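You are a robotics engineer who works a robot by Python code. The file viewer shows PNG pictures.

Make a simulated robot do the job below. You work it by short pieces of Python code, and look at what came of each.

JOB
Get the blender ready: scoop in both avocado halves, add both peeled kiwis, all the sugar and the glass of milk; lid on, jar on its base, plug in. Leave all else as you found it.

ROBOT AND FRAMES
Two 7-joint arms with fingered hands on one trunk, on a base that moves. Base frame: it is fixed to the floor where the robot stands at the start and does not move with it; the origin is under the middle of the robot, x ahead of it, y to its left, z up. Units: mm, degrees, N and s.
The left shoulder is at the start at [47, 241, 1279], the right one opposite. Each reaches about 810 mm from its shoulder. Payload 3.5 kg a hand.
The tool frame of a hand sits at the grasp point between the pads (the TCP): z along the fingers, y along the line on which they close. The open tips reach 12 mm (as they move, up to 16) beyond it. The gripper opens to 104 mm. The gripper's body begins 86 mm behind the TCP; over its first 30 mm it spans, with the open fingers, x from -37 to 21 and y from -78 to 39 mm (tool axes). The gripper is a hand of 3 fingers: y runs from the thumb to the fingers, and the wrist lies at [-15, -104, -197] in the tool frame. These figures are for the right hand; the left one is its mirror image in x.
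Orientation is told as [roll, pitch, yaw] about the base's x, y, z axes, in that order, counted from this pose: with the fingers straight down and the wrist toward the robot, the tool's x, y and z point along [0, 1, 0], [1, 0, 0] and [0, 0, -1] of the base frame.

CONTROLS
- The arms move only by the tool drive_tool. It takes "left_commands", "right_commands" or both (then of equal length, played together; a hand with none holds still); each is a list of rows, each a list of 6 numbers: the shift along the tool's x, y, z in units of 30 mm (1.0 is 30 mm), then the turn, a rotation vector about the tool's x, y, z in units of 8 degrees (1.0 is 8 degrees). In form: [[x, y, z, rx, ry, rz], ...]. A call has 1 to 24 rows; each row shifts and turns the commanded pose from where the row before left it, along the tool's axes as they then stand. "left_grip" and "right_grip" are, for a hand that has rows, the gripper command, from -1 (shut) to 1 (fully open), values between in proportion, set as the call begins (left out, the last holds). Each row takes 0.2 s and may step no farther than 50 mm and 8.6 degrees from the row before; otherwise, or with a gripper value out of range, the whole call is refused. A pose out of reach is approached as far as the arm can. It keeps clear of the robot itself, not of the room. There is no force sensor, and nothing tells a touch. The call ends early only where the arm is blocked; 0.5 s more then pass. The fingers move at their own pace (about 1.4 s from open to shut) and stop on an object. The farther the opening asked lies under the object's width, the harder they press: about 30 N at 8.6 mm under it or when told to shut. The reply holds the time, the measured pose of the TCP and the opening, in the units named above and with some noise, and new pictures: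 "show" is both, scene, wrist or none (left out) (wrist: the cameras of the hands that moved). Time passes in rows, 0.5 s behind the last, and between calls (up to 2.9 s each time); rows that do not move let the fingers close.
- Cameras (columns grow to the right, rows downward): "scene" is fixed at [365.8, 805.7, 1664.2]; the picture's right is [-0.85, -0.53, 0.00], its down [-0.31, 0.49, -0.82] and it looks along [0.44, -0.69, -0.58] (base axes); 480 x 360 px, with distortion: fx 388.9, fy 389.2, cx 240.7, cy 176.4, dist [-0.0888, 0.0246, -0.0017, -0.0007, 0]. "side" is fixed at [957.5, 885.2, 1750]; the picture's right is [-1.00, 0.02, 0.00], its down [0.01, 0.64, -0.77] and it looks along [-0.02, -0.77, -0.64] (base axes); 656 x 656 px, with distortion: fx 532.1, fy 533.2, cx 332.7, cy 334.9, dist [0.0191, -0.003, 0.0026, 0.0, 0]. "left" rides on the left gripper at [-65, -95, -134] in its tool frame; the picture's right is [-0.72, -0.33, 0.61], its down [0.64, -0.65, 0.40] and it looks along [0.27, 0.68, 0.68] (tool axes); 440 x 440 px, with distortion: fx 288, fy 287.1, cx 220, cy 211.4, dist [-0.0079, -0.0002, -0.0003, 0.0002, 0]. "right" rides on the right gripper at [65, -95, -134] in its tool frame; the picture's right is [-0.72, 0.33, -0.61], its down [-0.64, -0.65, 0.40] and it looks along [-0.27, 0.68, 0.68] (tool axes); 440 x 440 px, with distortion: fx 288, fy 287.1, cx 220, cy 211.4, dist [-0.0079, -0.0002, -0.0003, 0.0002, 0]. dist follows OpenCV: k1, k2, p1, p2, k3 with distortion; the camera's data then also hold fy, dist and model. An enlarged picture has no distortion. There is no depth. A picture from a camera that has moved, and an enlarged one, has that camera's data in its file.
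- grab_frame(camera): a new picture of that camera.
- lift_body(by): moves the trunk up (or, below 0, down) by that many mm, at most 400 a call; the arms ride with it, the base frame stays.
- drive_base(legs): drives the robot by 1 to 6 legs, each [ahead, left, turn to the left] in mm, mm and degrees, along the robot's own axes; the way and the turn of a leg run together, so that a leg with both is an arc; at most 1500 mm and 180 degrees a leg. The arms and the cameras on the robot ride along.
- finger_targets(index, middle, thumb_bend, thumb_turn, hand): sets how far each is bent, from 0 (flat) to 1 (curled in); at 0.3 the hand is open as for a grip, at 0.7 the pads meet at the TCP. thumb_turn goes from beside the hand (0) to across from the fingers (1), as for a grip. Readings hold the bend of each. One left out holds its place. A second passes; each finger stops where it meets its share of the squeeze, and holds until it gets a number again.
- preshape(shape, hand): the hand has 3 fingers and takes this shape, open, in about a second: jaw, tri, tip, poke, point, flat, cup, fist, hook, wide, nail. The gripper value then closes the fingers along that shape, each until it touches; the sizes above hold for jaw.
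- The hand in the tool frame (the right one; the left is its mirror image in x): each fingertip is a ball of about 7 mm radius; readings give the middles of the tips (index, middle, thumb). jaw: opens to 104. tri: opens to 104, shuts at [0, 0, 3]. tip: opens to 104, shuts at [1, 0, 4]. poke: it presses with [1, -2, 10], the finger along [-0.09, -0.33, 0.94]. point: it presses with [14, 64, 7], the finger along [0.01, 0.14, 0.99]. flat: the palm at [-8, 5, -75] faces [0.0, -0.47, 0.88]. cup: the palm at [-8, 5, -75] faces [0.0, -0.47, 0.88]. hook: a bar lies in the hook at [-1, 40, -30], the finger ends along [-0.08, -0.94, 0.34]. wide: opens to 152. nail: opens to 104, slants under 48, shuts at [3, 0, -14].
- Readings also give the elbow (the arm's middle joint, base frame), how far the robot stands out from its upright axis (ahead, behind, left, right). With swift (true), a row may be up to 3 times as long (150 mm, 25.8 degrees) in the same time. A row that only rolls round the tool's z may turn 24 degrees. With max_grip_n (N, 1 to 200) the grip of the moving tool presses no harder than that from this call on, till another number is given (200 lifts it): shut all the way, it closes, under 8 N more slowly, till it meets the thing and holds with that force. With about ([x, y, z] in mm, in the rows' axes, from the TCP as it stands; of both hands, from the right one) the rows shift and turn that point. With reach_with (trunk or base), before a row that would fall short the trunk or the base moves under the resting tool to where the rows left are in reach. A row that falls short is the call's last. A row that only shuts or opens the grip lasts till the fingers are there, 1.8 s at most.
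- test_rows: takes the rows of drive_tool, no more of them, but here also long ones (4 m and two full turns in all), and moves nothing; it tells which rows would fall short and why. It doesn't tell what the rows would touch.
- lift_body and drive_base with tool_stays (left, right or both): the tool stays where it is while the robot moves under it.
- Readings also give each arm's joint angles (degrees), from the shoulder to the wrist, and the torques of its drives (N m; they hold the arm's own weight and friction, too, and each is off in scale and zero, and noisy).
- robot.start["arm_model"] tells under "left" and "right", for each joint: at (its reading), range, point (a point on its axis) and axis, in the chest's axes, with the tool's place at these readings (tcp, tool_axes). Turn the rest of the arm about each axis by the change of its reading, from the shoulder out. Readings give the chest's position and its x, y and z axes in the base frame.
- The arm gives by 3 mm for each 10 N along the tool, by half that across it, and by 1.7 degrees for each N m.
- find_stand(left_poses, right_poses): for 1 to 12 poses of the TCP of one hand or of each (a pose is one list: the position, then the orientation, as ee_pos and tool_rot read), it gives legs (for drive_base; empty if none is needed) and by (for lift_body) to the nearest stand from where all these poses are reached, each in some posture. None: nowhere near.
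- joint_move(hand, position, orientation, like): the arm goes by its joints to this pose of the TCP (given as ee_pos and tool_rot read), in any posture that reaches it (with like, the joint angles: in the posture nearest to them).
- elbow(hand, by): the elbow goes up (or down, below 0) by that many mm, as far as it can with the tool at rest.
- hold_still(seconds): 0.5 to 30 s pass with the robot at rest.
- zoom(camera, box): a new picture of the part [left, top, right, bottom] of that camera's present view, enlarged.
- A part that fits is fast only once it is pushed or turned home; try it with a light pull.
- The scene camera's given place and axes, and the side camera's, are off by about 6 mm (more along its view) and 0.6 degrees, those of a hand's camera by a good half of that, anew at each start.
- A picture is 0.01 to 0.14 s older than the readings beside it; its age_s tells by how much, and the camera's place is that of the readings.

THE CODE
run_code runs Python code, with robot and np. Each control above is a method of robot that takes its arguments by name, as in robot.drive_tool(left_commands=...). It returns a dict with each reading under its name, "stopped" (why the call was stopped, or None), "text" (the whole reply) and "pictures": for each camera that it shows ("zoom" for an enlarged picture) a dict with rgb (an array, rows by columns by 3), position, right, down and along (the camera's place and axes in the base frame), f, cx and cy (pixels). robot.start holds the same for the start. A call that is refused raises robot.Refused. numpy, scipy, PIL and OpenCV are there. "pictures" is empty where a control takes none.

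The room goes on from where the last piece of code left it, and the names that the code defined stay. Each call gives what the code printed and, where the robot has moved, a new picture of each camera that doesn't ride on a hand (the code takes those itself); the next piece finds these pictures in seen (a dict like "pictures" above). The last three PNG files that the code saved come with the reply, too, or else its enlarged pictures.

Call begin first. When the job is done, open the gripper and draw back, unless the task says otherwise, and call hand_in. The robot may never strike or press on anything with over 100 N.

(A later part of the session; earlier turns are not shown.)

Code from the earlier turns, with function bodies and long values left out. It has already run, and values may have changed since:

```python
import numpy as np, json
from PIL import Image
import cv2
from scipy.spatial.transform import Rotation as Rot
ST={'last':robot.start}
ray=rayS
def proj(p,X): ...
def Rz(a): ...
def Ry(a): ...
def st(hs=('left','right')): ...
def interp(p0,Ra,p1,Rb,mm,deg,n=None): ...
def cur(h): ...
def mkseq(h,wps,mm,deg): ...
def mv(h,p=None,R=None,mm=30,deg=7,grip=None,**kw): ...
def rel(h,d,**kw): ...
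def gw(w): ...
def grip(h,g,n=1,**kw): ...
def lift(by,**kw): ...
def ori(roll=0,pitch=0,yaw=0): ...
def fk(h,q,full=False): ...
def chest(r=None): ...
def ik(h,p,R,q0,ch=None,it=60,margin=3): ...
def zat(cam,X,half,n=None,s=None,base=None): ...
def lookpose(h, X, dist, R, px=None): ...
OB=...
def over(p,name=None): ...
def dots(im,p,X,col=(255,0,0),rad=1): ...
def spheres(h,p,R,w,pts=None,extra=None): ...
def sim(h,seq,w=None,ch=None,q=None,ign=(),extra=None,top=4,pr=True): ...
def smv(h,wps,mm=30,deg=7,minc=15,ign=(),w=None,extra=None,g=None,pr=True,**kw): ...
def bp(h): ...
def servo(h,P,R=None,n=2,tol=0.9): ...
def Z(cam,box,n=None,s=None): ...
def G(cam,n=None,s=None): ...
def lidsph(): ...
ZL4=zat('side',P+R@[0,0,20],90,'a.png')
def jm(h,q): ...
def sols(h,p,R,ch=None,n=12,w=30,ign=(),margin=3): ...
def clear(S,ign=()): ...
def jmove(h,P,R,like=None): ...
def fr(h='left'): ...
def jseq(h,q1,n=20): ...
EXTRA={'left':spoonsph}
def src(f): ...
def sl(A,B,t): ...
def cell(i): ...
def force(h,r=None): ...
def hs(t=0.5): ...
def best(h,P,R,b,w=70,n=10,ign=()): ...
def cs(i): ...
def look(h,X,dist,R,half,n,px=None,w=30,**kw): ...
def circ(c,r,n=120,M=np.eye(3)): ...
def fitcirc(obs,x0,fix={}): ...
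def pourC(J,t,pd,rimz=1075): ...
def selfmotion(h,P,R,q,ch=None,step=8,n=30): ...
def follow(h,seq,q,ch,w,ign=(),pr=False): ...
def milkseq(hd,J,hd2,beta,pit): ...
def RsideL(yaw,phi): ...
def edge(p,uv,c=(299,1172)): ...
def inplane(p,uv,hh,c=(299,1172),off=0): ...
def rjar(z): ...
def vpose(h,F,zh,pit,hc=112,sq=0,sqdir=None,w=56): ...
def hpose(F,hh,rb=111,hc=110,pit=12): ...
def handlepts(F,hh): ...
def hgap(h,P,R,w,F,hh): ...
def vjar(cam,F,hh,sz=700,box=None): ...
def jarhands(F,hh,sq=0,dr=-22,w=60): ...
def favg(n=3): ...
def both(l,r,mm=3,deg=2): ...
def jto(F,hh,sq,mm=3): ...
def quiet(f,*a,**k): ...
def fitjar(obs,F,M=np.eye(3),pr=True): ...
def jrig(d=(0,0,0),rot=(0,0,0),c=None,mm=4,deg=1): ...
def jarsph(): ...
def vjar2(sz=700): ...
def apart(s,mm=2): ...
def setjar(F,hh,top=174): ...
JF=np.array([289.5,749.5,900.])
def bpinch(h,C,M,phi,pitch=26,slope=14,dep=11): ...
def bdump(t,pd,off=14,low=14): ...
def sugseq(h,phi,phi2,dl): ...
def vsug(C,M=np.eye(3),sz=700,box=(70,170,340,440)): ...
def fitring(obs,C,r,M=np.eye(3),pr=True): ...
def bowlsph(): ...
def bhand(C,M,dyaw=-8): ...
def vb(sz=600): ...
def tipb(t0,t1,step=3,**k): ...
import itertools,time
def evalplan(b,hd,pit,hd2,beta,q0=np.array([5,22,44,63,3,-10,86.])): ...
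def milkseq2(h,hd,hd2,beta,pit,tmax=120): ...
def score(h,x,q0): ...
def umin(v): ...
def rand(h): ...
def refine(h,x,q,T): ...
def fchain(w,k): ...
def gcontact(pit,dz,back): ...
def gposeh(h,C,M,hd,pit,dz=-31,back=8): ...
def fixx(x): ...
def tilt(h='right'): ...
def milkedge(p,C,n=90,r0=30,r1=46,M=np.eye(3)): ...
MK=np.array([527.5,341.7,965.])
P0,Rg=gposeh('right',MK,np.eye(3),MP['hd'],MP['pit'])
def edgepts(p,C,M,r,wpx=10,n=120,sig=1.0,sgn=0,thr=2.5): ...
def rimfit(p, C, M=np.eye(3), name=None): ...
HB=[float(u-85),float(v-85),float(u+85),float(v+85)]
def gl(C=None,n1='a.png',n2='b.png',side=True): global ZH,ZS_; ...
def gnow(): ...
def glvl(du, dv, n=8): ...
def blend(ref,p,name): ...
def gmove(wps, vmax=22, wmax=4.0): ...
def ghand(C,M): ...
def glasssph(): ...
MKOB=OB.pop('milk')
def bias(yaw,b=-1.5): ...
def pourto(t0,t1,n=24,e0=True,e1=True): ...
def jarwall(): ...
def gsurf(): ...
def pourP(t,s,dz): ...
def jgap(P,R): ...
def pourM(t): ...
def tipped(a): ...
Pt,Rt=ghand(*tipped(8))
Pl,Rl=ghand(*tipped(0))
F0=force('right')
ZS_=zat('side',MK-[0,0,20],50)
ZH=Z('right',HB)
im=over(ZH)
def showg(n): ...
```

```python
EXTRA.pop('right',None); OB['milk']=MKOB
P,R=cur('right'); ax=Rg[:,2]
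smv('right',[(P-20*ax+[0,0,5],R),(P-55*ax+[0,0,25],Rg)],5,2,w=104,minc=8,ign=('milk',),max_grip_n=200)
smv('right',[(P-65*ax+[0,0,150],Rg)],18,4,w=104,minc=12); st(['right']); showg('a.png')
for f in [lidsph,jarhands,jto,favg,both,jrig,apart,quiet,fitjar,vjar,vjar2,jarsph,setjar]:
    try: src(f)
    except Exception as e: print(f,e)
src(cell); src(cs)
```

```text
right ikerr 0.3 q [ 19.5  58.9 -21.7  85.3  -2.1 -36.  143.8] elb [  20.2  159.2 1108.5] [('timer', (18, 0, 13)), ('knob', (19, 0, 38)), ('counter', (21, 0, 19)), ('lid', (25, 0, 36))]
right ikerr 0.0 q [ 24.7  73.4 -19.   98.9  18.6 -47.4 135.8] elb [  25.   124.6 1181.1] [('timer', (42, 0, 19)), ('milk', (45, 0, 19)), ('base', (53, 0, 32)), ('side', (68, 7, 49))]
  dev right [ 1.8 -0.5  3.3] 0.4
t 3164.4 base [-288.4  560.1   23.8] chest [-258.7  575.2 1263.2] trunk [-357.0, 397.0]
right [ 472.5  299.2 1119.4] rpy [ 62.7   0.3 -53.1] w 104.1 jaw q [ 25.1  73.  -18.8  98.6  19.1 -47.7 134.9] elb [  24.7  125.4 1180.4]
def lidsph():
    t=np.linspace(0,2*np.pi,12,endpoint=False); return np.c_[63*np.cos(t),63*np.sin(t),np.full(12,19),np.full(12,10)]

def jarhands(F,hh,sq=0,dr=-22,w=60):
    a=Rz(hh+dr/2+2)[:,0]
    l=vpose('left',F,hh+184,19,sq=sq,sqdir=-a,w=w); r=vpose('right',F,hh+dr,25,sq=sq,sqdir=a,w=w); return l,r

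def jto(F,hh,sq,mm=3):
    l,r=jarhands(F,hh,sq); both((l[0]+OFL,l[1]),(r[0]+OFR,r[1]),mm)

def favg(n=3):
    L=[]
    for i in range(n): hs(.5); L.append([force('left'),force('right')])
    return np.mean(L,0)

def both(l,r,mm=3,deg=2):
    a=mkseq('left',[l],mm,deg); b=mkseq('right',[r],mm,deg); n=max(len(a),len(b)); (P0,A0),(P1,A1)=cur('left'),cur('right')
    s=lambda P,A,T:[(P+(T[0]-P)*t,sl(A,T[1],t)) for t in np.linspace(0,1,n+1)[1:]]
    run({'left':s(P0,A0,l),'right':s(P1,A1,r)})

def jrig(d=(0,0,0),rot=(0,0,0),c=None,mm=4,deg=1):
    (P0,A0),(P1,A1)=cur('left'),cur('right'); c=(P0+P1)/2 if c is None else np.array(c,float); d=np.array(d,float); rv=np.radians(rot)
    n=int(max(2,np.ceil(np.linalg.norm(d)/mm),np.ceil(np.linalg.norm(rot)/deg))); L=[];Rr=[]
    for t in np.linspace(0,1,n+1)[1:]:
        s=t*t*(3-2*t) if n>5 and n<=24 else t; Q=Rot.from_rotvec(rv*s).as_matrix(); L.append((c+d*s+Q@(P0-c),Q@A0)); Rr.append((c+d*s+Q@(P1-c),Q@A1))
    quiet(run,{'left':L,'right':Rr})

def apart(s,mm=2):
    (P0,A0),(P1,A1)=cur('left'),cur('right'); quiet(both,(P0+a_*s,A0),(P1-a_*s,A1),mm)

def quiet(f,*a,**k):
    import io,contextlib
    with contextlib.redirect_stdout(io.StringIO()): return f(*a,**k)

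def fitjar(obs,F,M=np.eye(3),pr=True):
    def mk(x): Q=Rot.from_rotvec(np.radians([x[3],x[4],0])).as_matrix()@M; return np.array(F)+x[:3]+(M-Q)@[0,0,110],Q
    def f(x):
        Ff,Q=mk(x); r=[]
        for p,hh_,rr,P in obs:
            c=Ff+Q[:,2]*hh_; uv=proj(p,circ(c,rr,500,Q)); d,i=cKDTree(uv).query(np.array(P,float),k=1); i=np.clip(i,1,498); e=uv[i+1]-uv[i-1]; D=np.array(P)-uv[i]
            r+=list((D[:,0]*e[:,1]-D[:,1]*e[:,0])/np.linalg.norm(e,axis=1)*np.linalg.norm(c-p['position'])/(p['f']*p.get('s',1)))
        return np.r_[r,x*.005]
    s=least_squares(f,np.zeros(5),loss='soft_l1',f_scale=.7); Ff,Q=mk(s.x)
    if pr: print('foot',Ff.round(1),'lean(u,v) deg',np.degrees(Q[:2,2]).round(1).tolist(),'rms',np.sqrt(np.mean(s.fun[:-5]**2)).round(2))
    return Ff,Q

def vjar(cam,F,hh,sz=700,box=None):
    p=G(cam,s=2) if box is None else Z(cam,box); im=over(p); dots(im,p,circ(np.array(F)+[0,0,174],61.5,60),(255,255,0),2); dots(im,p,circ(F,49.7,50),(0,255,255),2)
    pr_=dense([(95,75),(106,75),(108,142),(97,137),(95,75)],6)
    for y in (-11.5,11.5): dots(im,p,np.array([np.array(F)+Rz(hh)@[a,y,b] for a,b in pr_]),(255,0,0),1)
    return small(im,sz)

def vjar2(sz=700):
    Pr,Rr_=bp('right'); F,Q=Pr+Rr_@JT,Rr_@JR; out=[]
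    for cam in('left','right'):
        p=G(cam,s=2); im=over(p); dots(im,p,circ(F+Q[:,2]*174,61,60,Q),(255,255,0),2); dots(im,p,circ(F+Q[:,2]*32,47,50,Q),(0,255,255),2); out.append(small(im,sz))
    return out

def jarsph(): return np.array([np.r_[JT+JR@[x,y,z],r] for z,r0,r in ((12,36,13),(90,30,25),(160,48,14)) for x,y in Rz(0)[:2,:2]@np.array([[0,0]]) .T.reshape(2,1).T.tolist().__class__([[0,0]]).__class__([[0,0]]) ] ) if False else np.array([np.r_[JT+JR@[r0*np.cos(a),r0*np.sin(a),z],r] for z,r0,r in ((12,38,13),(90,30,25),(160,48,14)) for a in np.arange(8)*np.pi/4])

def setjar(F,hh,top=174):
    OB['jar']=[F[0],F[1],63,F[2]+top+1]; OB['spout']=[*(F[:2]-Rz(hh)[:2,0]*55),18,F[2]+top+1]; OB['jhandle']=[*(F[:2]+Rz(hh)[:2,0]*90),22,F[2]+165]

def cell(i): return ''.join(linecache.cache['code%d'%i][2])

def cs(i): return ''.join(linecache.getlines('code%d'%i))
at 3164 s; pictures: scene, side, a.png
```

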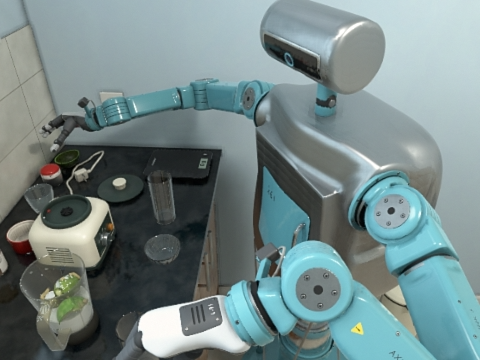

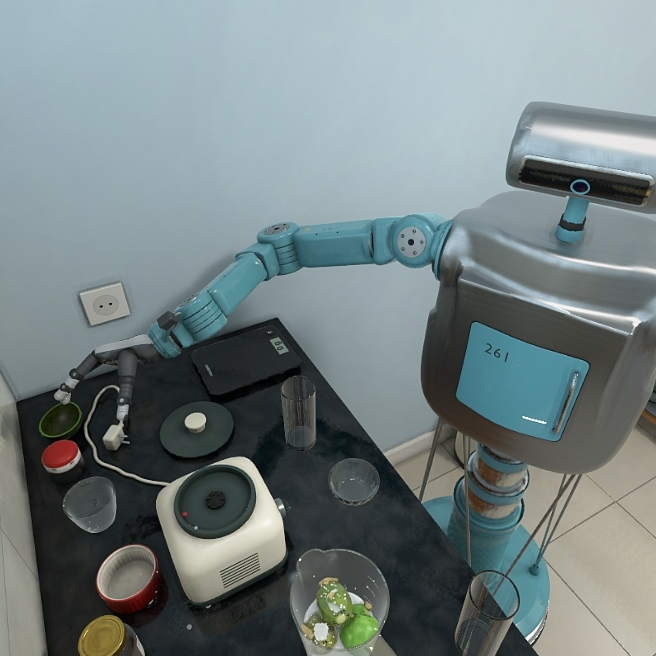

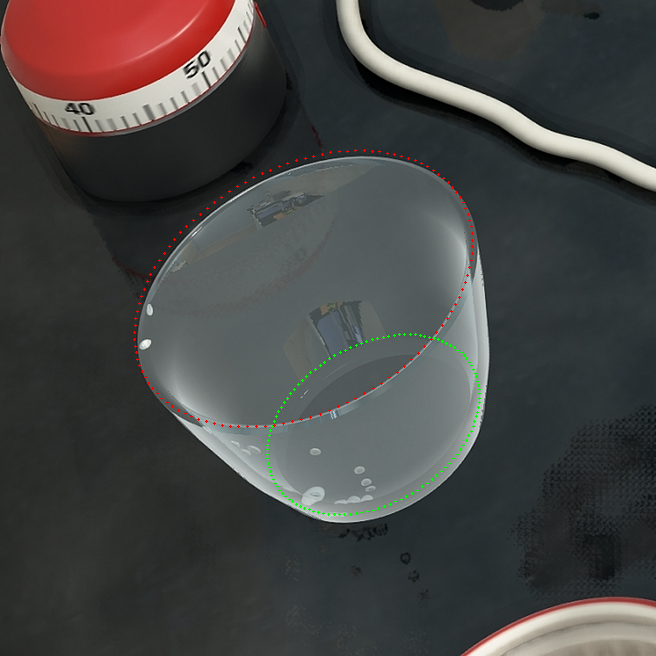

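```python
Image.fromarray(over(ZL4)).save('a.png')
for b in ((-288,560,24,1263),(-288,560,24,1380),(-288,560,10,1380)):
  for yaw in (-5,15,35):
    print(b,yaw,best('right',np.array([310,250,928.]),ori(0,0,yaw),b,w=64,ign=('lid','knob')),[best('right',np.array([JF[0],JF[1],1092.]),ori(0,0,y2),b,w=40,ign=('jar','spout')) for y2 in (50,75)])
b=zat('side',[310,250,920],50,'b.png')
```

```text
(-288, 560, 24, 1263) -5 (26, 35, [-32, 87, 13, 107, -138, 47, -112]) [(35, 81, [78, 18, -56, 81, 51, -80, 25]), (47, 150, [93, 24, -81, 71, 88, -60, -4])]
(-288, 560, 24, 1263) 15 (30, 33, [56, 93, -79, 102, -119, 29, -142]) [(35, 81, [78, 18, -56, 81, 51, -80, 25]), (47, 150, [93, 24, -81, 71, 88, -60, -4])]
(-288, 560, 24, 1263) 35 (50, 67, [-6, 56, 21, 94, 69, -64, -22]) [(35, 81, [78, 18, -56, 81, 51, -80, 25]), (47, 150, [93, 24, -81, 71, 88, -60, -4])]
(-288, 560, 24, 1380) -5 (14, 67, [3, 62, -22, 88, -150, 44, -125]) [(40, 162, [68, 17, -66, 71, 49, -62, 23]), (42, 213, [80, 19, -85, 60, 88, -49, -14])]
(-288, 560, 24, 1380) 15 (43, 94, [9, 20, 34, 83, 30, -66, -28]) [(40, 162, [68, 17, -66, 71, 49, -62, 23]), (42, 213, [80, 19, -85, 60, 88, -49, -14])]
(-288, 560, 24, 1380) 35 (63, 102, [2, 47, 6, 73, 68, -52, -36]) [(40, 162, [68, 17, -66, 71, 49, -62, 23]), (42, 213, [80, 19, -85, 60, 88, -49, -14])]
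(-288, 560, 10, 1380) -5 (22, 80, [67, 53, -103, 75, -142, 33, -106]) [(14, 194, [71, -9, -60, 41, 49, -57, 4]), None]
(-288, 560, 10, 1380) 15 (39, 100, [25, 16, 16, 69, 25, -63, -29]) [(14, 194, [71, -9, -60, 41, 49, -57, 4]), None]
(-288, 560, 10, 1380) 35 (56, 126, [30, 36, -14, 58, 62, -55, -42]) [(14, 194, [71, -9, -60, 41, 49, -57, 4]), None]
at 3168 s; pictures: a.png, b.png
```

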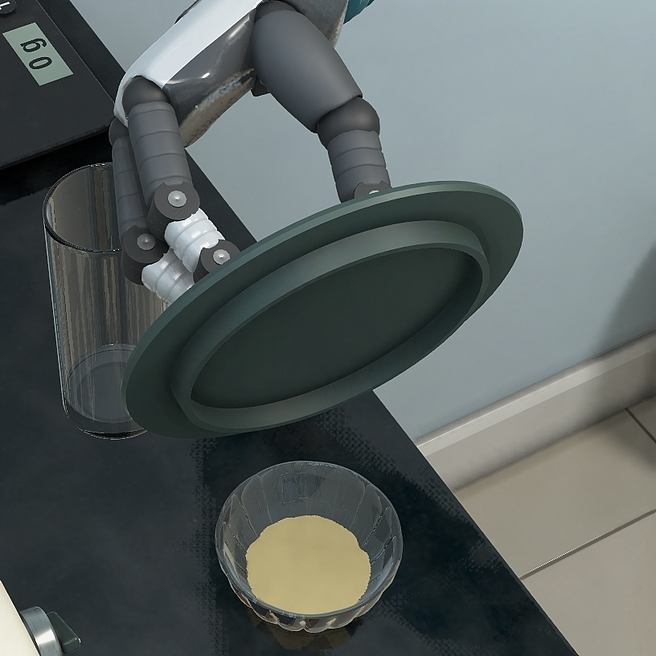

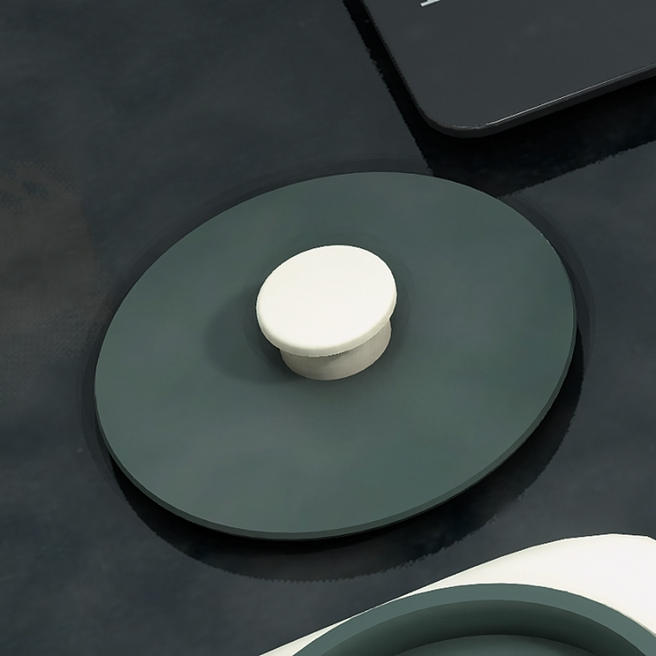

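```python
lift(100); st(['right'])
Rl=ori(0,0,25); Pl=np.array([310,250,928.])
wps=[(np.array([400,290,1200.]),sl(cur('right')[1],Rl,.5)),(Pl+[0,0,210],Rl),(Pl+[0,0,60],Rl)]
e,b,q=sim('right',mkseq('right',wps,25,6),w=64)
s2=mkseq('right',wps+[(Pl,Rl),(Pl+[0,0,200],Rl),([300,500,1150],ori(0,0,45)),([JF[0],JF[1],1150],ori(0,0,65)),([JF[0],JF[1],1092],ori(0,0,65))],25,6)
sim('right',s2,w=64,ign=('lid','knob','jar','spout','counter'))
```

```text
t 3172.2 base [-288.4  560.1   23.8] chest [-275.2  566.8 1363.6] trunk [-457.0, 297.0]
right [ 472.9  299.9 1214.7] rpy [ 62.6   0.3 -53.1] w 104.1 jaw q [ 23.8  41.7  10.   94.   15.4 -56.8  95. ] elb [  22.8  212.3 1168.5]
right ikerr 0.0 q [ -6.6  64.5   2.   90.   66.3 -46.1  -2.8] elb [ -41.6  108.9 1231.1] [('side', (28, 17, 49)), ('knob', (43, 23, 9)), ('lid', (63, 23, 9)), ('counter', (76, 23, 9))]
right ikerr 129.4 q [-63.  144.   47.   99.7  84.4 -18.5  29.9] elb [ 125.2  305.4 1453.1] [('side', (27, 34, 49)), ('jhandle', (34, 58, 9)), ('glassB', (71, 26, 39)), ('seat', (92, 41, 9))]
at 3172 s; pictures: scene, side
```

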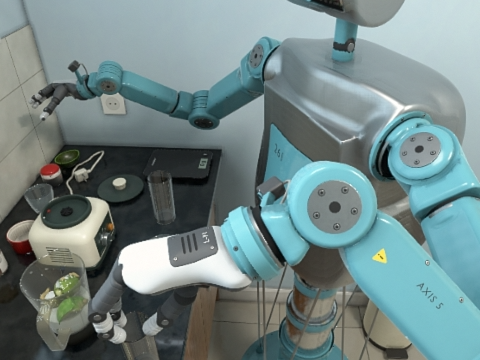

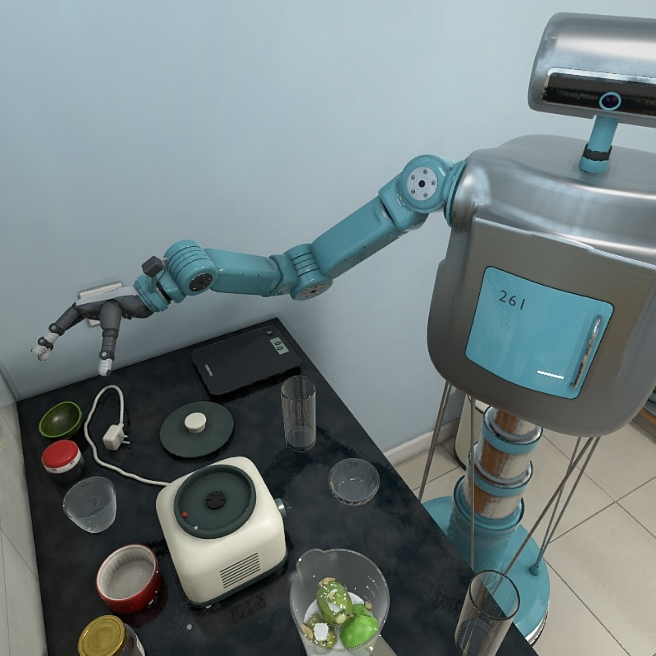

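```python
def lidseq(y1,y2,ro=0):
    A,B=ori(ro,0,y1),ori(ro,0,y2); P1=np.array([310,250,928.]); P2=np.array([JF[0],JF[1],1092.])
    return [(P1,A),(P1+[0,0,110],A),(P1+[0,20,215],A)]+interp(P1+[0,20,215],A,P2+[0,0,55],B,90,15)+[(P2,B)]
out=[]; ch=chest()
for y1 in (0,15,30,45,60):
  for y2 in (45,60,75,90):
    sq=lidseq(y1,y2); ss=sols('right',*sq[0],ch,n=6,w=64,ign=('lid','knob'))
    for s in ss[:4]:
        r=follow('right',sq,s[2],ch,50,ign=('lid','knob','jar','spout','counter','jhandle')); out.append((min(r[1]*2,r[3][0]) if r[0]<2 else -1,y1,y2,r,s[2].round().astype(int).tolist()))
for o in sorted(out,key=lambda x:-x[0])[:10]: print(o)
```

```text
(58, 30, 75, (0, 29, 59, (79, 'side', 2)), [2, 41, 16, 79, 56, -59, -30])
(58, 30, 90, (0, 29, 59, (79, 'side', 2)), [2, 41, 16, 79, 56, -59, -30])
(56, 30, 60, (0, 28, 59, (79, 'side', 2)), [2, 41, 16, 79, 56, -59, -30])
(50, 30, 45, (0, 25, 59, (79, 'side', 2)), [2, 41, 16, 79, 56, -59, -30])
(34, 60, 90, (0, 17, 50, (41, 'side', 2)), [22, 64, -33, 60, -69, 50, 108])
(32, 60, 90, (0, 16, 45, (40, 'side', 2)), [32, 68, -53, 60, -55, 45, 104])
(26, 0, 45, (0, 13, 44, (31, 'side', 1)), [0, 63, -17, 90, -145, 44, -134])
(24, 30, 45, (0, 18, 8, (24, 'side', 2)), [74, 76, -118, 79, 116, -8, -24])
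(24, 30, 60, (0, 18, 8, (24, 'side', 2)), [74, 76, -118, 79, 116, -8, -24])
(24, 30, 75, (0, 18, 8, (24, 'side', 2)), [74, 76, -118, 79, 116, -8, -24])
at 3172 s; pictures: none, as the robot has not moved
```

```python
sq=lidseq(30,70); q=np.array([2,41,16,79,56,-59,-30.]); QS=[]
for P,R in sq:
    q,e,ea,pts=ik('right',P,R,q); QS.append(q.copy()); print(P.round(),q.round(),round(e+ea,1),pts[3].round())
js=jseq('right',QS[2],22); sim('right',js,w=64); print([p.round().tolist() for p,_ in js[::4]])
```

```text
[310. 250. 928.] [  2.  41.  16.  79.  56. -59. -30.] 0.0 [ -52.  181. 1139.]
[ 310.  250. 1038.] [  1.  49.  21.  93.  59. -72. -18.] 0.0 [ -43.  151. 1172.]
[ 310.  270. 1143.] [ 10.  57.  21. 100.  63. -84.  -8.] 0.0 [ -12.  137. 1212.]
[ 307.  350. 1144.] [ 20.  55.   6. 105.  62. -84.  -2.] 0.1 [  13.  158. 1211.]
[ 303.  430. 1144.] [ 32.  50.  -8. 105.  59. -85.   1.] 0.2 [  45.  196. 1206.]
[ 300.  510. 1145.] [ 42.  41. -19. 102.  55. -87.   1.] 0.2 [  73.  248. 1201.]
[ 296.  590. 1146.] [ 50.  31. -27.  95.  52. -86.  -1.] 0.2 [  94.  308. 1204.]
[ 293.  670. 1146.] [ 57.  21. -33.  84.  50. -84.  -6.] 0.2 [ 106.  372. 1218.]
[ 290.  750. 1147.] [ 65.   9. -38.  66.  50. -79. -13.] 0.0 [ 107.  439. 1246.]
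[ 290.  750. 1092.] [ 60.   9. -39.  64.  48. -73. -15.] 0.1 [  96.  436. 1222.]
right ikerr 0.3 q [ -7.8  76.8  18.  100.5  78.3 -62.8   0.1] elb [ -25.3   91.  1298.6] [('side', (31, 21, 49)), ('back', (121, 0, 9)), ('base', (156, 21, 9)), ('glassB', (161, 0, 46))]
[[468.0, 297.0, 1208.0], [443.0, 292.0, 1184.0], [414.0, 287.0, 1165.0], [382.0, 282.0, 1152.0], [350.0, 277.0, 1145.0], [318.0, 271.0, 1143.0]]
at 3172 s; pictures: none, as the robot has not moved
```

```python
def jclear(h,q1,w=64,extra=None,ign=()):
    q0=np.array(ST['last'][h+'_joint angles'],float); cp,cR=chest(); m={}
    for t in np.linspace(0,1,21):
        p,R,pts,_=fk(h,q0*(1-t)+np.array(q1)*t,True)
        for k,v in clear(spheres(h,cp+cR@p,cR@R,w,cp+pts@cR.T,extra),ign).items(): m[k]=min(m.get(k,999),round(v[0]))
    return sorted(m.items(),key=lambda x:x[1])[:4]
c=jclear('right',QS[2]); print(c); assert c[0][1]>55
grip('right',gw(64),2)
jmove('right',*sq[2],like=QS[2])
Rl=sq[0][1]
smv('right',[(Pl+[0,0,110],Rl),(Pl+[0,0,45],Rl)],20,5,w=64,minc=15); hs(.5); st(['right'])
LA=G('right','a.png',2); LS=zat('side',[310,250,930],55,'b.png')
```

```text
[('side', 79), ('back', 116), ('glassB', 153), ('base', 156)]
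t 3179.7 base [-288.4  560.1   23.8] chest [-277.   567.1 1363. ] trunk [-457.0, 297.0]
right [ 308.9  269.9 1143. ] rpy [-0.1  0.2 30.3] w 65.5 jaw q [  9.2  58.1  20.1 100.1  64.2 -83.   -7.5] elb [ -14.8  136.7 1218.3]
right ikerr 0.0 q [  0.9  45.1  17.1  85.3  57.9 -63.2 -24.2] elb [ -51.7  163.8 1154.7] [('knob', (30, 9, 9)), ('lid', (48, 9, 9)), ('counter', (61, 9, 9)), ('side', (77, 0, 49))]
t 3182.8 base [-288.4  560.1   23.8] chest [-275.2  567.  1363.6] trunk [-457.0, 297.0]
right [309.9 247.9 972.8] rpy [-0.1  0.2 30.1] w 65.5 jaw q [  0.7  44.8  17.6  85.5  57.7 -63.7 -24.5] elb [ -51.3  164.  1154.4]
at 3183 s; pictures: scene, side, a.png, b.png
```

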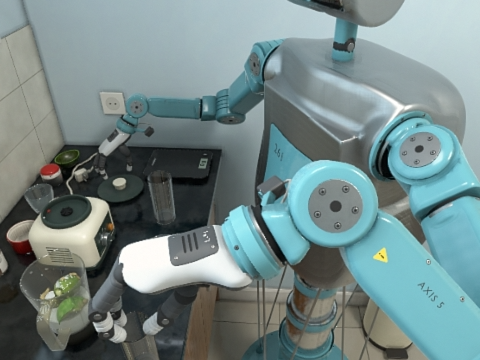

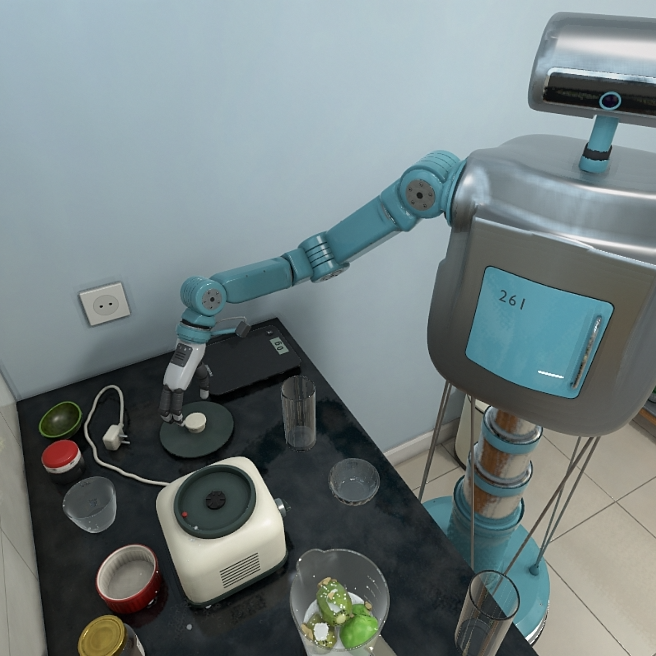

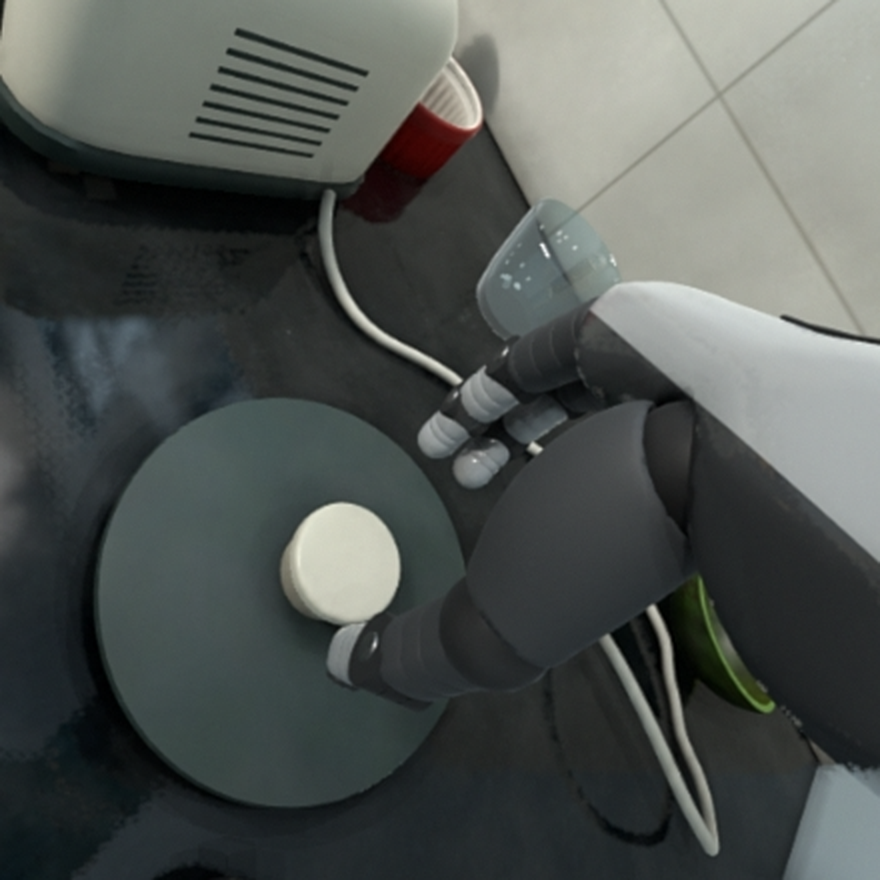

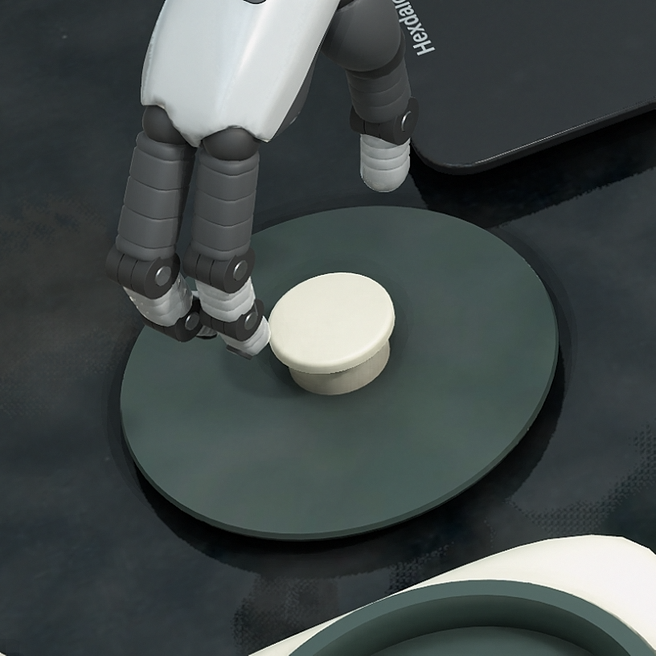

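```python
da=[(95,600),(110,510),(160,437),(220,405),(280,397),(350,413),(410,455),(455,530),(440,715),(390,773),(300,806),(210,790),(140,730),(105,665)]
ds=[(121,395),(140,335),(290,217),(370,206),(450,215),(520,255),(553,310),(555,370)]
print('disc',fitcirc([(LA,da),(LS,ds)],[310,250,913,72.8]),fitcirc([(LA,da)],[310,250,913,72.8],{3:72.8}))
ka=[(345,502),(380,517),(399,555),(395,595),(365,621),(330,621),(315,513)]; ks=[(268,330),(280,298),(310,277),(345,272),(380,283),(395,310)]
print('knob',fitcirc([(LA,ka),(LS,ks)],[310,250,936,20]))
print('stem foot',fitcirc([(LS,[(290,370),(305,388),(335,394),(365,386),(387,362)])],[310,250,914,16],{2:914}))
```

```text
disc (array([308.5, 250.3, 913.3,  72.7]), np.float64(0.51)) (array([308.8, 250.1, 913.1,  72.8]), np.float64(0.35))
knob (array([308.5, 249.8, 934.4,  21.1]), np.float64(0.6))
stem foot (array([308. , 249.4, 914. ,  16.9]), np.float64(0.15))
at 3183 s; pictures: none, as the robot has not moved
```

```python
LC=np.array([308.6,250.1,913.2]); Pl=np.r_[LC[:2],927]+1.5*Rl[:,0]
smv('right',[(Pl+[0,0,15],Rl),(Pl+[0,0,1],Rl)],mm=6,ign=('lid','knob'),minc=5); servo('right',Pl,n=1)
grip('right',-1,4,max_grip_n=6); fr('right'); grip('right',-1,3,max_grip_n=22); fr('right'); LA1=G('right',s=2); p1,R1_=bp('right')
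rel('right',[0,0,30],mm=6); hs(.5); fr('right')
LA2=G('right','a.png',2); LS2=zat('side',LC+[0,0,40],55,'b.png')
```

```text
right ikerr 0.1 q [  1.3  41.3  15.3  79.6  56.9 -58.  -29.2] elb [ -54.5  177.6 1141.1] [('counter', (16, 8, 9)), ('glassB', (79, 8, 39)), ('side', (105, 0, 49)), ('base', (109, 8, 0))]
at [308.1 252.7 927.4] err [0.3 1.3 0.4]
29.1 [[5.5, 20.2, 4.2], [-11.0, 20.0, 4.2], [0.4, -25.0, 3.0]] [0.6, 0.6, 0.57, 1.0]
26.4 [[6.8, 18.4, 3.9], [-11.9, 18.7, 3.5], [0.9, -23.4, 3.1]] [0.61, 0.61, 0.57, 1.0]
26.6 [[6.8, 18.4, 3.9], [-10.7, 19.8, 4.1], [0.9, -23.4, 3.1]] [0.61, 0.61, 0.57, 1.0]
at 3195 s; pictures: scene, side, a.png, b.png
```

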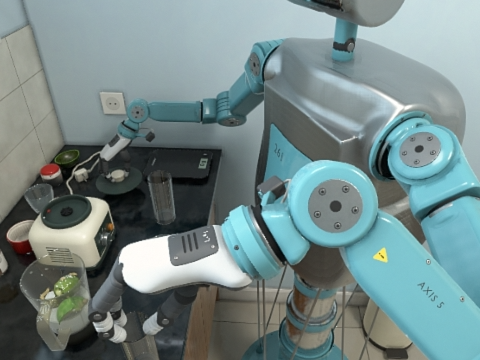

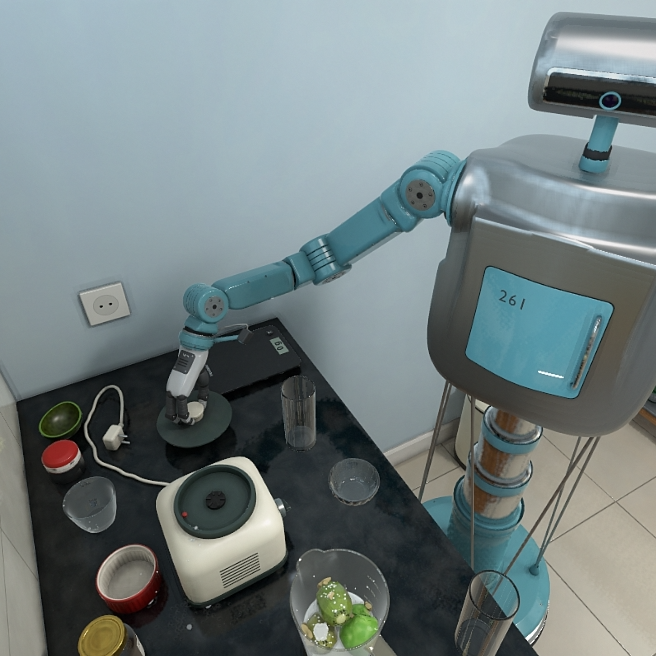

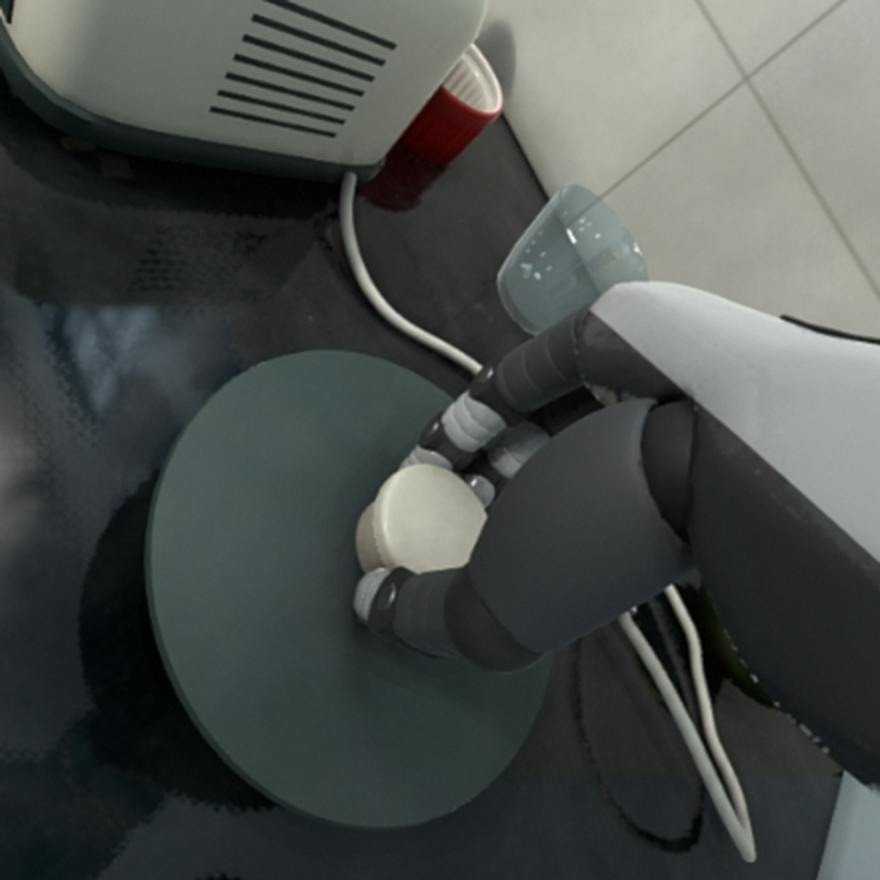

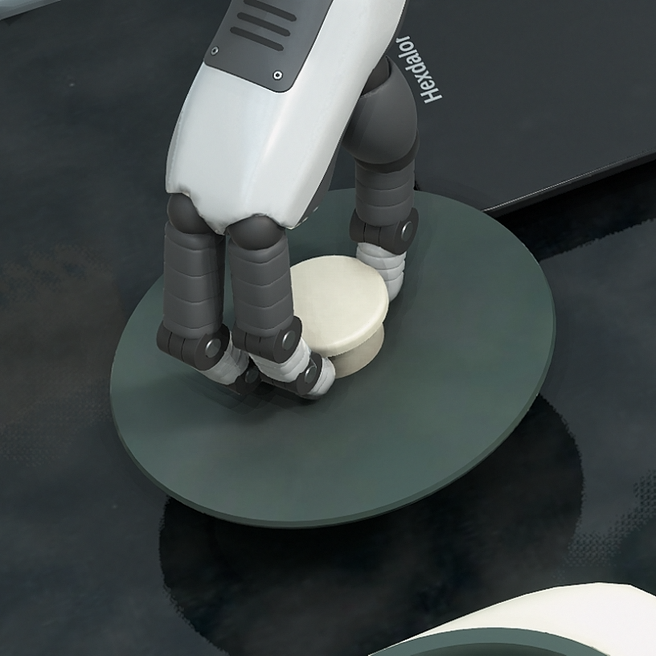

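```python
oa=(LA2,[(185,435),(245,372),(325,349),(400,365),(465,402),(548,690),(510,765),(440,817),(385,826),(152,555),(165,630),(210,720),(290,797)])
ob=(LS2,[(110,390),(125,330),(160,278),(350,188),(440,195),(510,230),(550,285),(555,330),(300,521),(200,507),(420,495),(510,420)])
p,R=bp('right'); c0=LC+(p-p1); print(c0)
fitring([oa],c0,72.8); fitring([ob],c0,72.8); c,Q=fitring([oa,ob],c0,72.8)
LT=R.T@(c-p); LR=R.T@Q; print(LT)
def lhand(C,M): Rr=M@LR.T; return np.array(C,float)-Rr@LT,Rr
def lnow(): p,R=bp('right'); return p+R@LT,R@LR
OB.pop('lid'); OB.pop('knob'); EXTRA['right']=lidsph
JC=np.array([JF[0],JF[1],1074.])
wps=[lhand([308,255,1060],np.eye(3)),lhand([308,275,1135],np.eye(3)),lhand([JF[0],JF[1],1135],Rz(40)),lhand(JC+[0,0,38],Rz(40))]
smv('right',wps,22,4,w=28,extra=lidsph(),minc=12); hs(.5); st(['right']); fr('right')
LA3=G('right','a.png',2); LS3=zat('side',JC+[0,0,10],75,'b.png'); LE3=zat('scene',JC+[0,0,10],55,'c.png')
```

```text
[307.9 249.3 942.6]
c [309.2 249.4 943.3] lean(u,v) [1.1, 1.5] rms 0.5
c [308.9 255.9 950. ] lean(u,v) [1.3, 0.4] rms 0.52
c [308.5 249.7 944. ] lean(u,v) [2.0, 1.2] rms 0.76
[-2.2 -0.3 12.9]
right ikerr 0.2 q [ 60.6   9.6 -36.3  68.6  48.3 -75.8 -13.8] elb [  99.2  432.5 1226. ] [('jar', (19, 33, 50)), ('spout', (19, 33, 49)), ('jhandle', (33, 33, 43)), ('counter', (46, 0, 50))]
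t 3206.5 base [-288.5  560.    23.8] chest [-275.1  567.  1363.1] trunk [-457.0, 297.0]
right [ 286.7  749.3 1125.4] rpy [-0.1 -2.  70.4] w 26.4 jaw q [ 60.7   9.7 -36.1  68.6  48.5 -76.1 -14. ] elb [  98.8  431.6 1224.5]
26.4 [[5.3, 17.9, 3.9], [-10.7, 19.8, 4.1], [0.0, -23.6, 3.1]] [0.61, 0.61, 0.57, 1.0]
at 3207 s; pictures: scene, side, a.png, b.png, c.png
```

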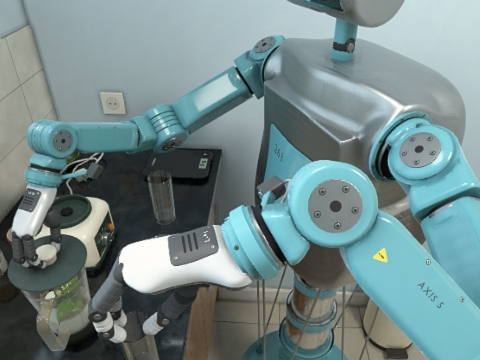

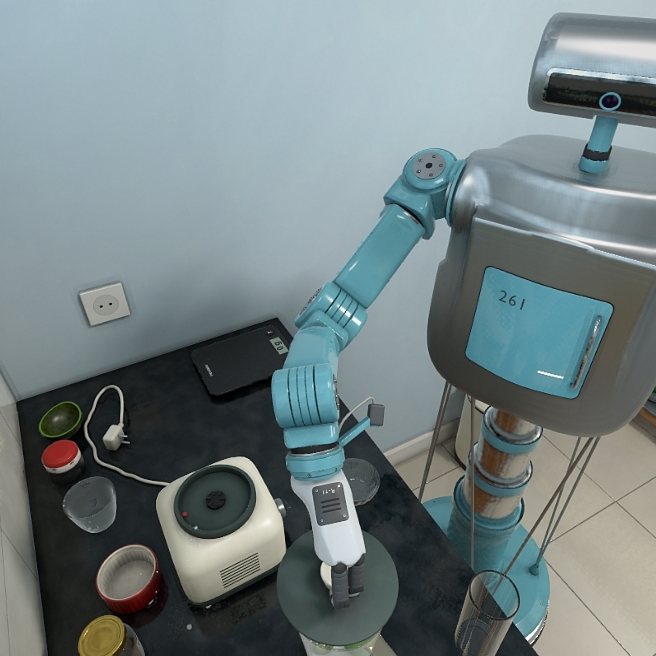

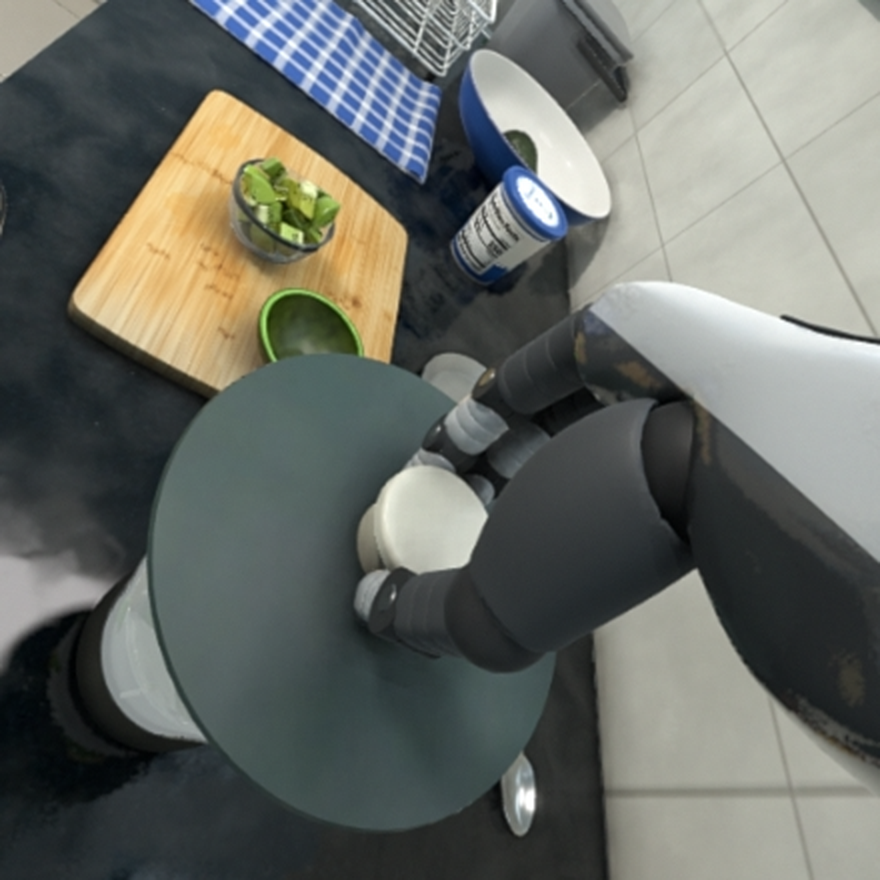

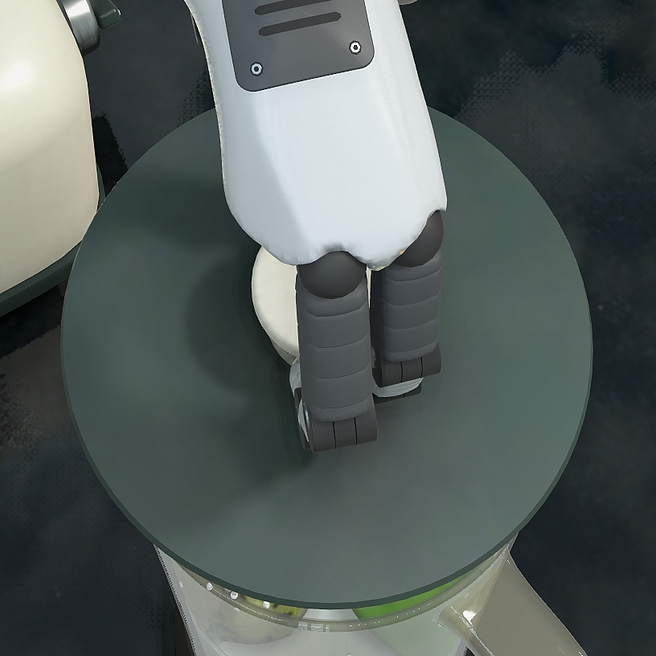

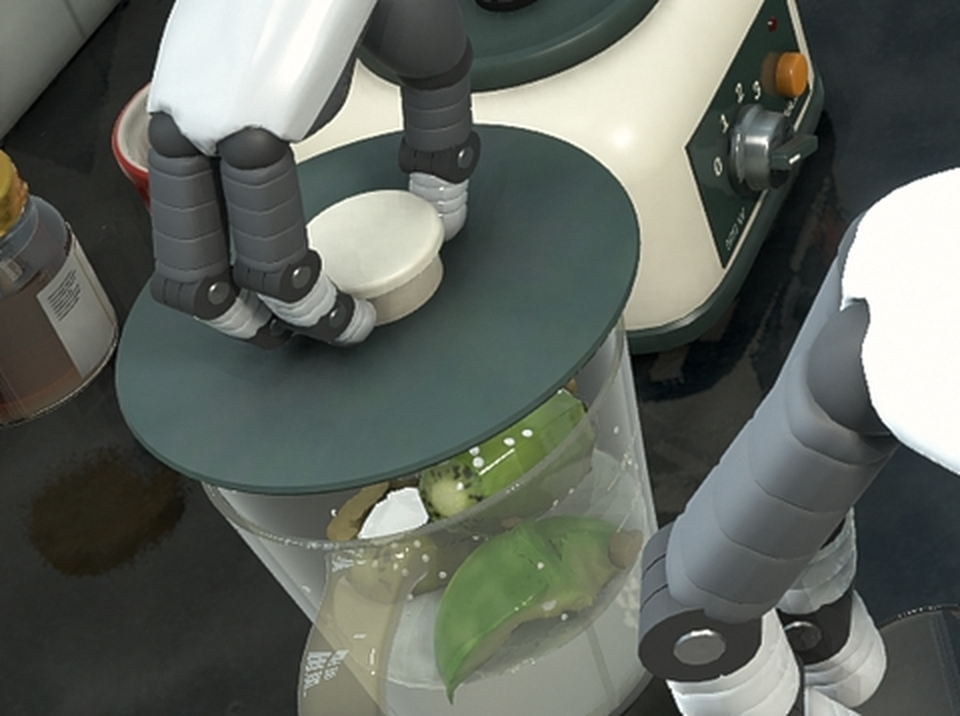

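```python
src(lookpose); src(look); st(['left'])
CL=np.array([-65,-95,-134.]); AL=np.array([.27,.68,.68]); AL/=np.linalg.norm(AL)
def campose(h,X,az,el,dist,spin,off=(0,0)):
    # camera at distance dist from X, looking along heading az, elevation el; the hand spun about the view axis
    a=AL*([1,1,1] if h=='left' else [-1,1,1]); c=CL*([1,1,1] if h=='left' else [-1,1,1]); d=Rz(az)@Ry(-el)@[1,0,0]; d0=Rz(az+off[0])@Ry(-el-off[1])@[1,0,0]
    e1=-c-a*(-c@a); e1/=np.linalg.norm(e1); A=np.c_[a,e1,np.cross(a,e1)]   # e1: where the TCP shows in the picture
    dn=np.array([0,0,-1.]); dn=dn-d0*(dn@d0); dn/=np.linalg.norm(dn); f=Rot.from_rotvec(d0*np.radians(spin)).apply(dn); R=np.c_[d0,f,np.cross(d0,f)]@A.T
    return np.array(X,float)-d*dist-R@c,R
def othergap(h,P,R,w,pts=None):
    o='left' if h=='right' else 'right'; cp,cR=chest(); p,Rr,pt,_=fk(o,np.array(ST['last'][o+'_joint angles'],float),True)
    O=spheres(o,cp+cR@p,cR@Rr,max(3,ST['last'][o+'_gripper_width']),cp+pt@cR.T,EXTRA[o]() if EXTRA.get(o) else None); S=spheres(h,P,R,w,pts)
    return (np.linalg.norm(S[:,None,:3]-O[None,:,:3],axis=2)-S[:,3:4]-O[None,:,3]).min()
q0=np.array(ST['last']['left_joint angles'],float)
def findlook(h,X,az,el,dists=(260,300,340),w=16):
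    out=[]; q0=np.array(ST['last'][h+'_joint angles'],float)
    for dist in dists:
      for spin in range(0,360,30):
        for off in itertools.product((-20,0,20),(-20,0,20)):
            P,R=campose(h,X,az,el,dist,spin,off); c=min(v[0] for v in clear(spheres(h,P,R,w)).values())
            if c<30: continue
            pc=dict(); camp=P+R@(CL*([1,1,1] if h=='left' else [-1,1,1])); S=spheres(h,P,R,w)[:38]; dv=(np.array(X)-camp)/dist; V=S[:,:3]-camp; ang=np.degrees(np.arccos(V@dv/np.linalg.norm(V,axis=1))-S[:,3]/np.linalg.norm(V,axis=1))
            if ang.min()<np.degrees(70/dist): continue
            q,e,ea,pts=ik(h,P,R,q0,it=30)
            if e+ea>1: continue
            c=min(v[0] for v in clear(spheres(h,P,R,w,pts)).values()); g=othergap(h,P,R,w,pts)
            out.append((round(min(c,g,jm(h,q)*3,70)-np.abs(q-q0).max()/6-dist/30),round(c),round(g),round(jm(h,q)),dist,spin,off,q.round().astype(int).tolist()))
    return sorted(out,key=lambda x:-x[0])[:3]
for az in (-100,-75,-45,-20,0,15):
    print(az)
    for o in findlook('left',JC+[0,0,8],az,-2): print('  ',o)
```

```text
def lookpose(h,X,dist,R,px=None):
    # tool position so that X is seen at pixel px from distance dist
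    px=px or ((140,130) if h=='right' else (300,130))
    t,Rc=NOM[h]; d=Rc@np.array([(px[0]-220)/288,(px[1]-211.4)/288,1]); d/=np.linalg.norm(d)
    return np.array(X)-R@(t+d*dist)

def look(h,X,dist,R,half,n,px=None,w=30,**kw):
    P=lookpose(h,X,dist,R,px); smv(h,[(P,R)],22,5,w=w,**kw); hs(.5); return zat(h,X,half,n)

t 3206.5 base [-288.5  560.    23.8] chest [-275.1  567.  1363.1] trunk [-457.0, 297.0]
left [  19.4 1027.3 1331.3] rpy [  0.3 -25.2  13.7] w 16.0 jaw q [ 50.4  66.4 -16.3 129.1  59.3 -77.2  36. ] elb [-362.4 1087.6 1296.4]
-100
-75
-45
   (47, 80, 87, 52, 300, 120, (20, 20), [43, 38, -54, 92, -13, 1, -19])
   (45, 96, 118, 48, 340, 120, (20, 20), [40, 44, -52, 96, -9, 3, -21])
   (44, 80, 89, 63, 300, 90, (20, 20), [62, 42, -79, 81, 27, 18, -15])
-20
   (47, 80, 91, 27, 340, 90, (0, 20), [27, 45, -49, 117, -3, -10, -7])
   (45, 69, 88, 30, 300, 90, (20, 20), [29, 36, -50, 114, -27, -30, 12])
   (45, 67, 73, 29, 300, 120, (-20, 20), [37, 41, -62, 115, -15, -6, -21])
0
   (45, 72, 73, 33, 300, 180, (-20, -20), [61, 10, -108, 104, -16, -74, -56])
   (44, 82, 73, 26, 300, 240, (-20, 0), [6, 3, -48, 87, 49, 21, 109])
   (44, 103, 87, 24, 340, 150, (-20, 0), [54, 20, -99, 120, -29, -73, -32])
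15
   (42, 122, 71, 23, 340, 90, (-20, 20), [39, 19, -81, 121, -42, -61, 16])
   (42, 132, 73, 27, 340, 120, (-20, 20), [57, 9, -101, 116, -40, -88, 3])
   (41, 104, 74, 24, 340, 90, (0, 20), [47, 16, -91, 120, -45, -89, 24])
at 3207 s; pictures: none, as the robot has not moved
```

```python
def golook(h,X,az,el,o,w=16):
    P,R=campose(h,X,az,el,o[4],o[5],o[6]); q=np.array(o[7],float); c=jclear(h,q,w); print(c)
    q0=np.array(ST['last'][h+'_joint angles'],float); cp,cR=chest(); g=999
    for t in np.linspace(0,1,15):
        p,Rr,pts,_=fk(h,q0*(1-t)+q*t,True); g=min(g,othergap(h,cp+cR@p,cR@Rr,w,cp+pts@cR.T))
    print('other',round(g)); assert c[0][1]>40 and g>40
    jmove(h,P,R,like=q); hs(.6)
def upright(p,name=None):
    # turn a picture so that world-up is up
    im=over(p); H,W=im.shape[:2]; cdir=ray(p,W/2,H/2); X=cdir[0]+cdir[1]*300; a,b=proj(p,np.array([X,X+[0,0,10]])); ang=np.degrees(np.arctan2(b[0]-a[0],-(b[1]-a[1])))
    return ang
def rotim(im,ang): H,W=im.shape[:2]; return cv2.warpAffine(im,cv2.getRotationMatrix2D((W/2,H/2),ang,1),(W,H),flags=cv2.INTER_CUBIC)
oL=findlook('left',JC+[0,0,8],-50,-2)[0]; print(oL); golook('left',JC+[0,0,8],-50,-2,oL)
def lview(n='a.png',half=85,marks=True):
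    p=zat('left',JC+[0,0,8],half); im=over(p); c,Q=lnow()
    if marks: dots(im,p,circ(JC,61.5,60),(255,255,0),1); dots(im,p,circ(c,72.8,60,Q),(255,0,0),1); dots(im,p,circ(c-Q[:,2]*12.5,58,60,Q),(0,255,255),1)
    Image.fromarray(rotim(im,upright(p))).save(n); return p
LV1=lview()
```

```text
(46, 92, 88, 60, 300, 120, (20, 20), [50, 38, -60, 84, -4, 10, -24])
[('glassA', 96), ('jhandle', 103), ('jar', 122), ('kbowl', 161)]
other 93
t 3212.8 base [-288.5  560.    23.8] chest [-275.1  567.1 1363.4] trunk [-457.0, 297.0]
left [ 250.2  924.1 1162.5] rpy [ 88.8  -4.4 -76.4] w 16.0 jaw q [ 49.6  37.8 -60.4  84.1  -3.9   9.8 -24.1] elb [-242.1 1028.5 1201.6]
at 3214 s; pictures: scene, side, a.png
```

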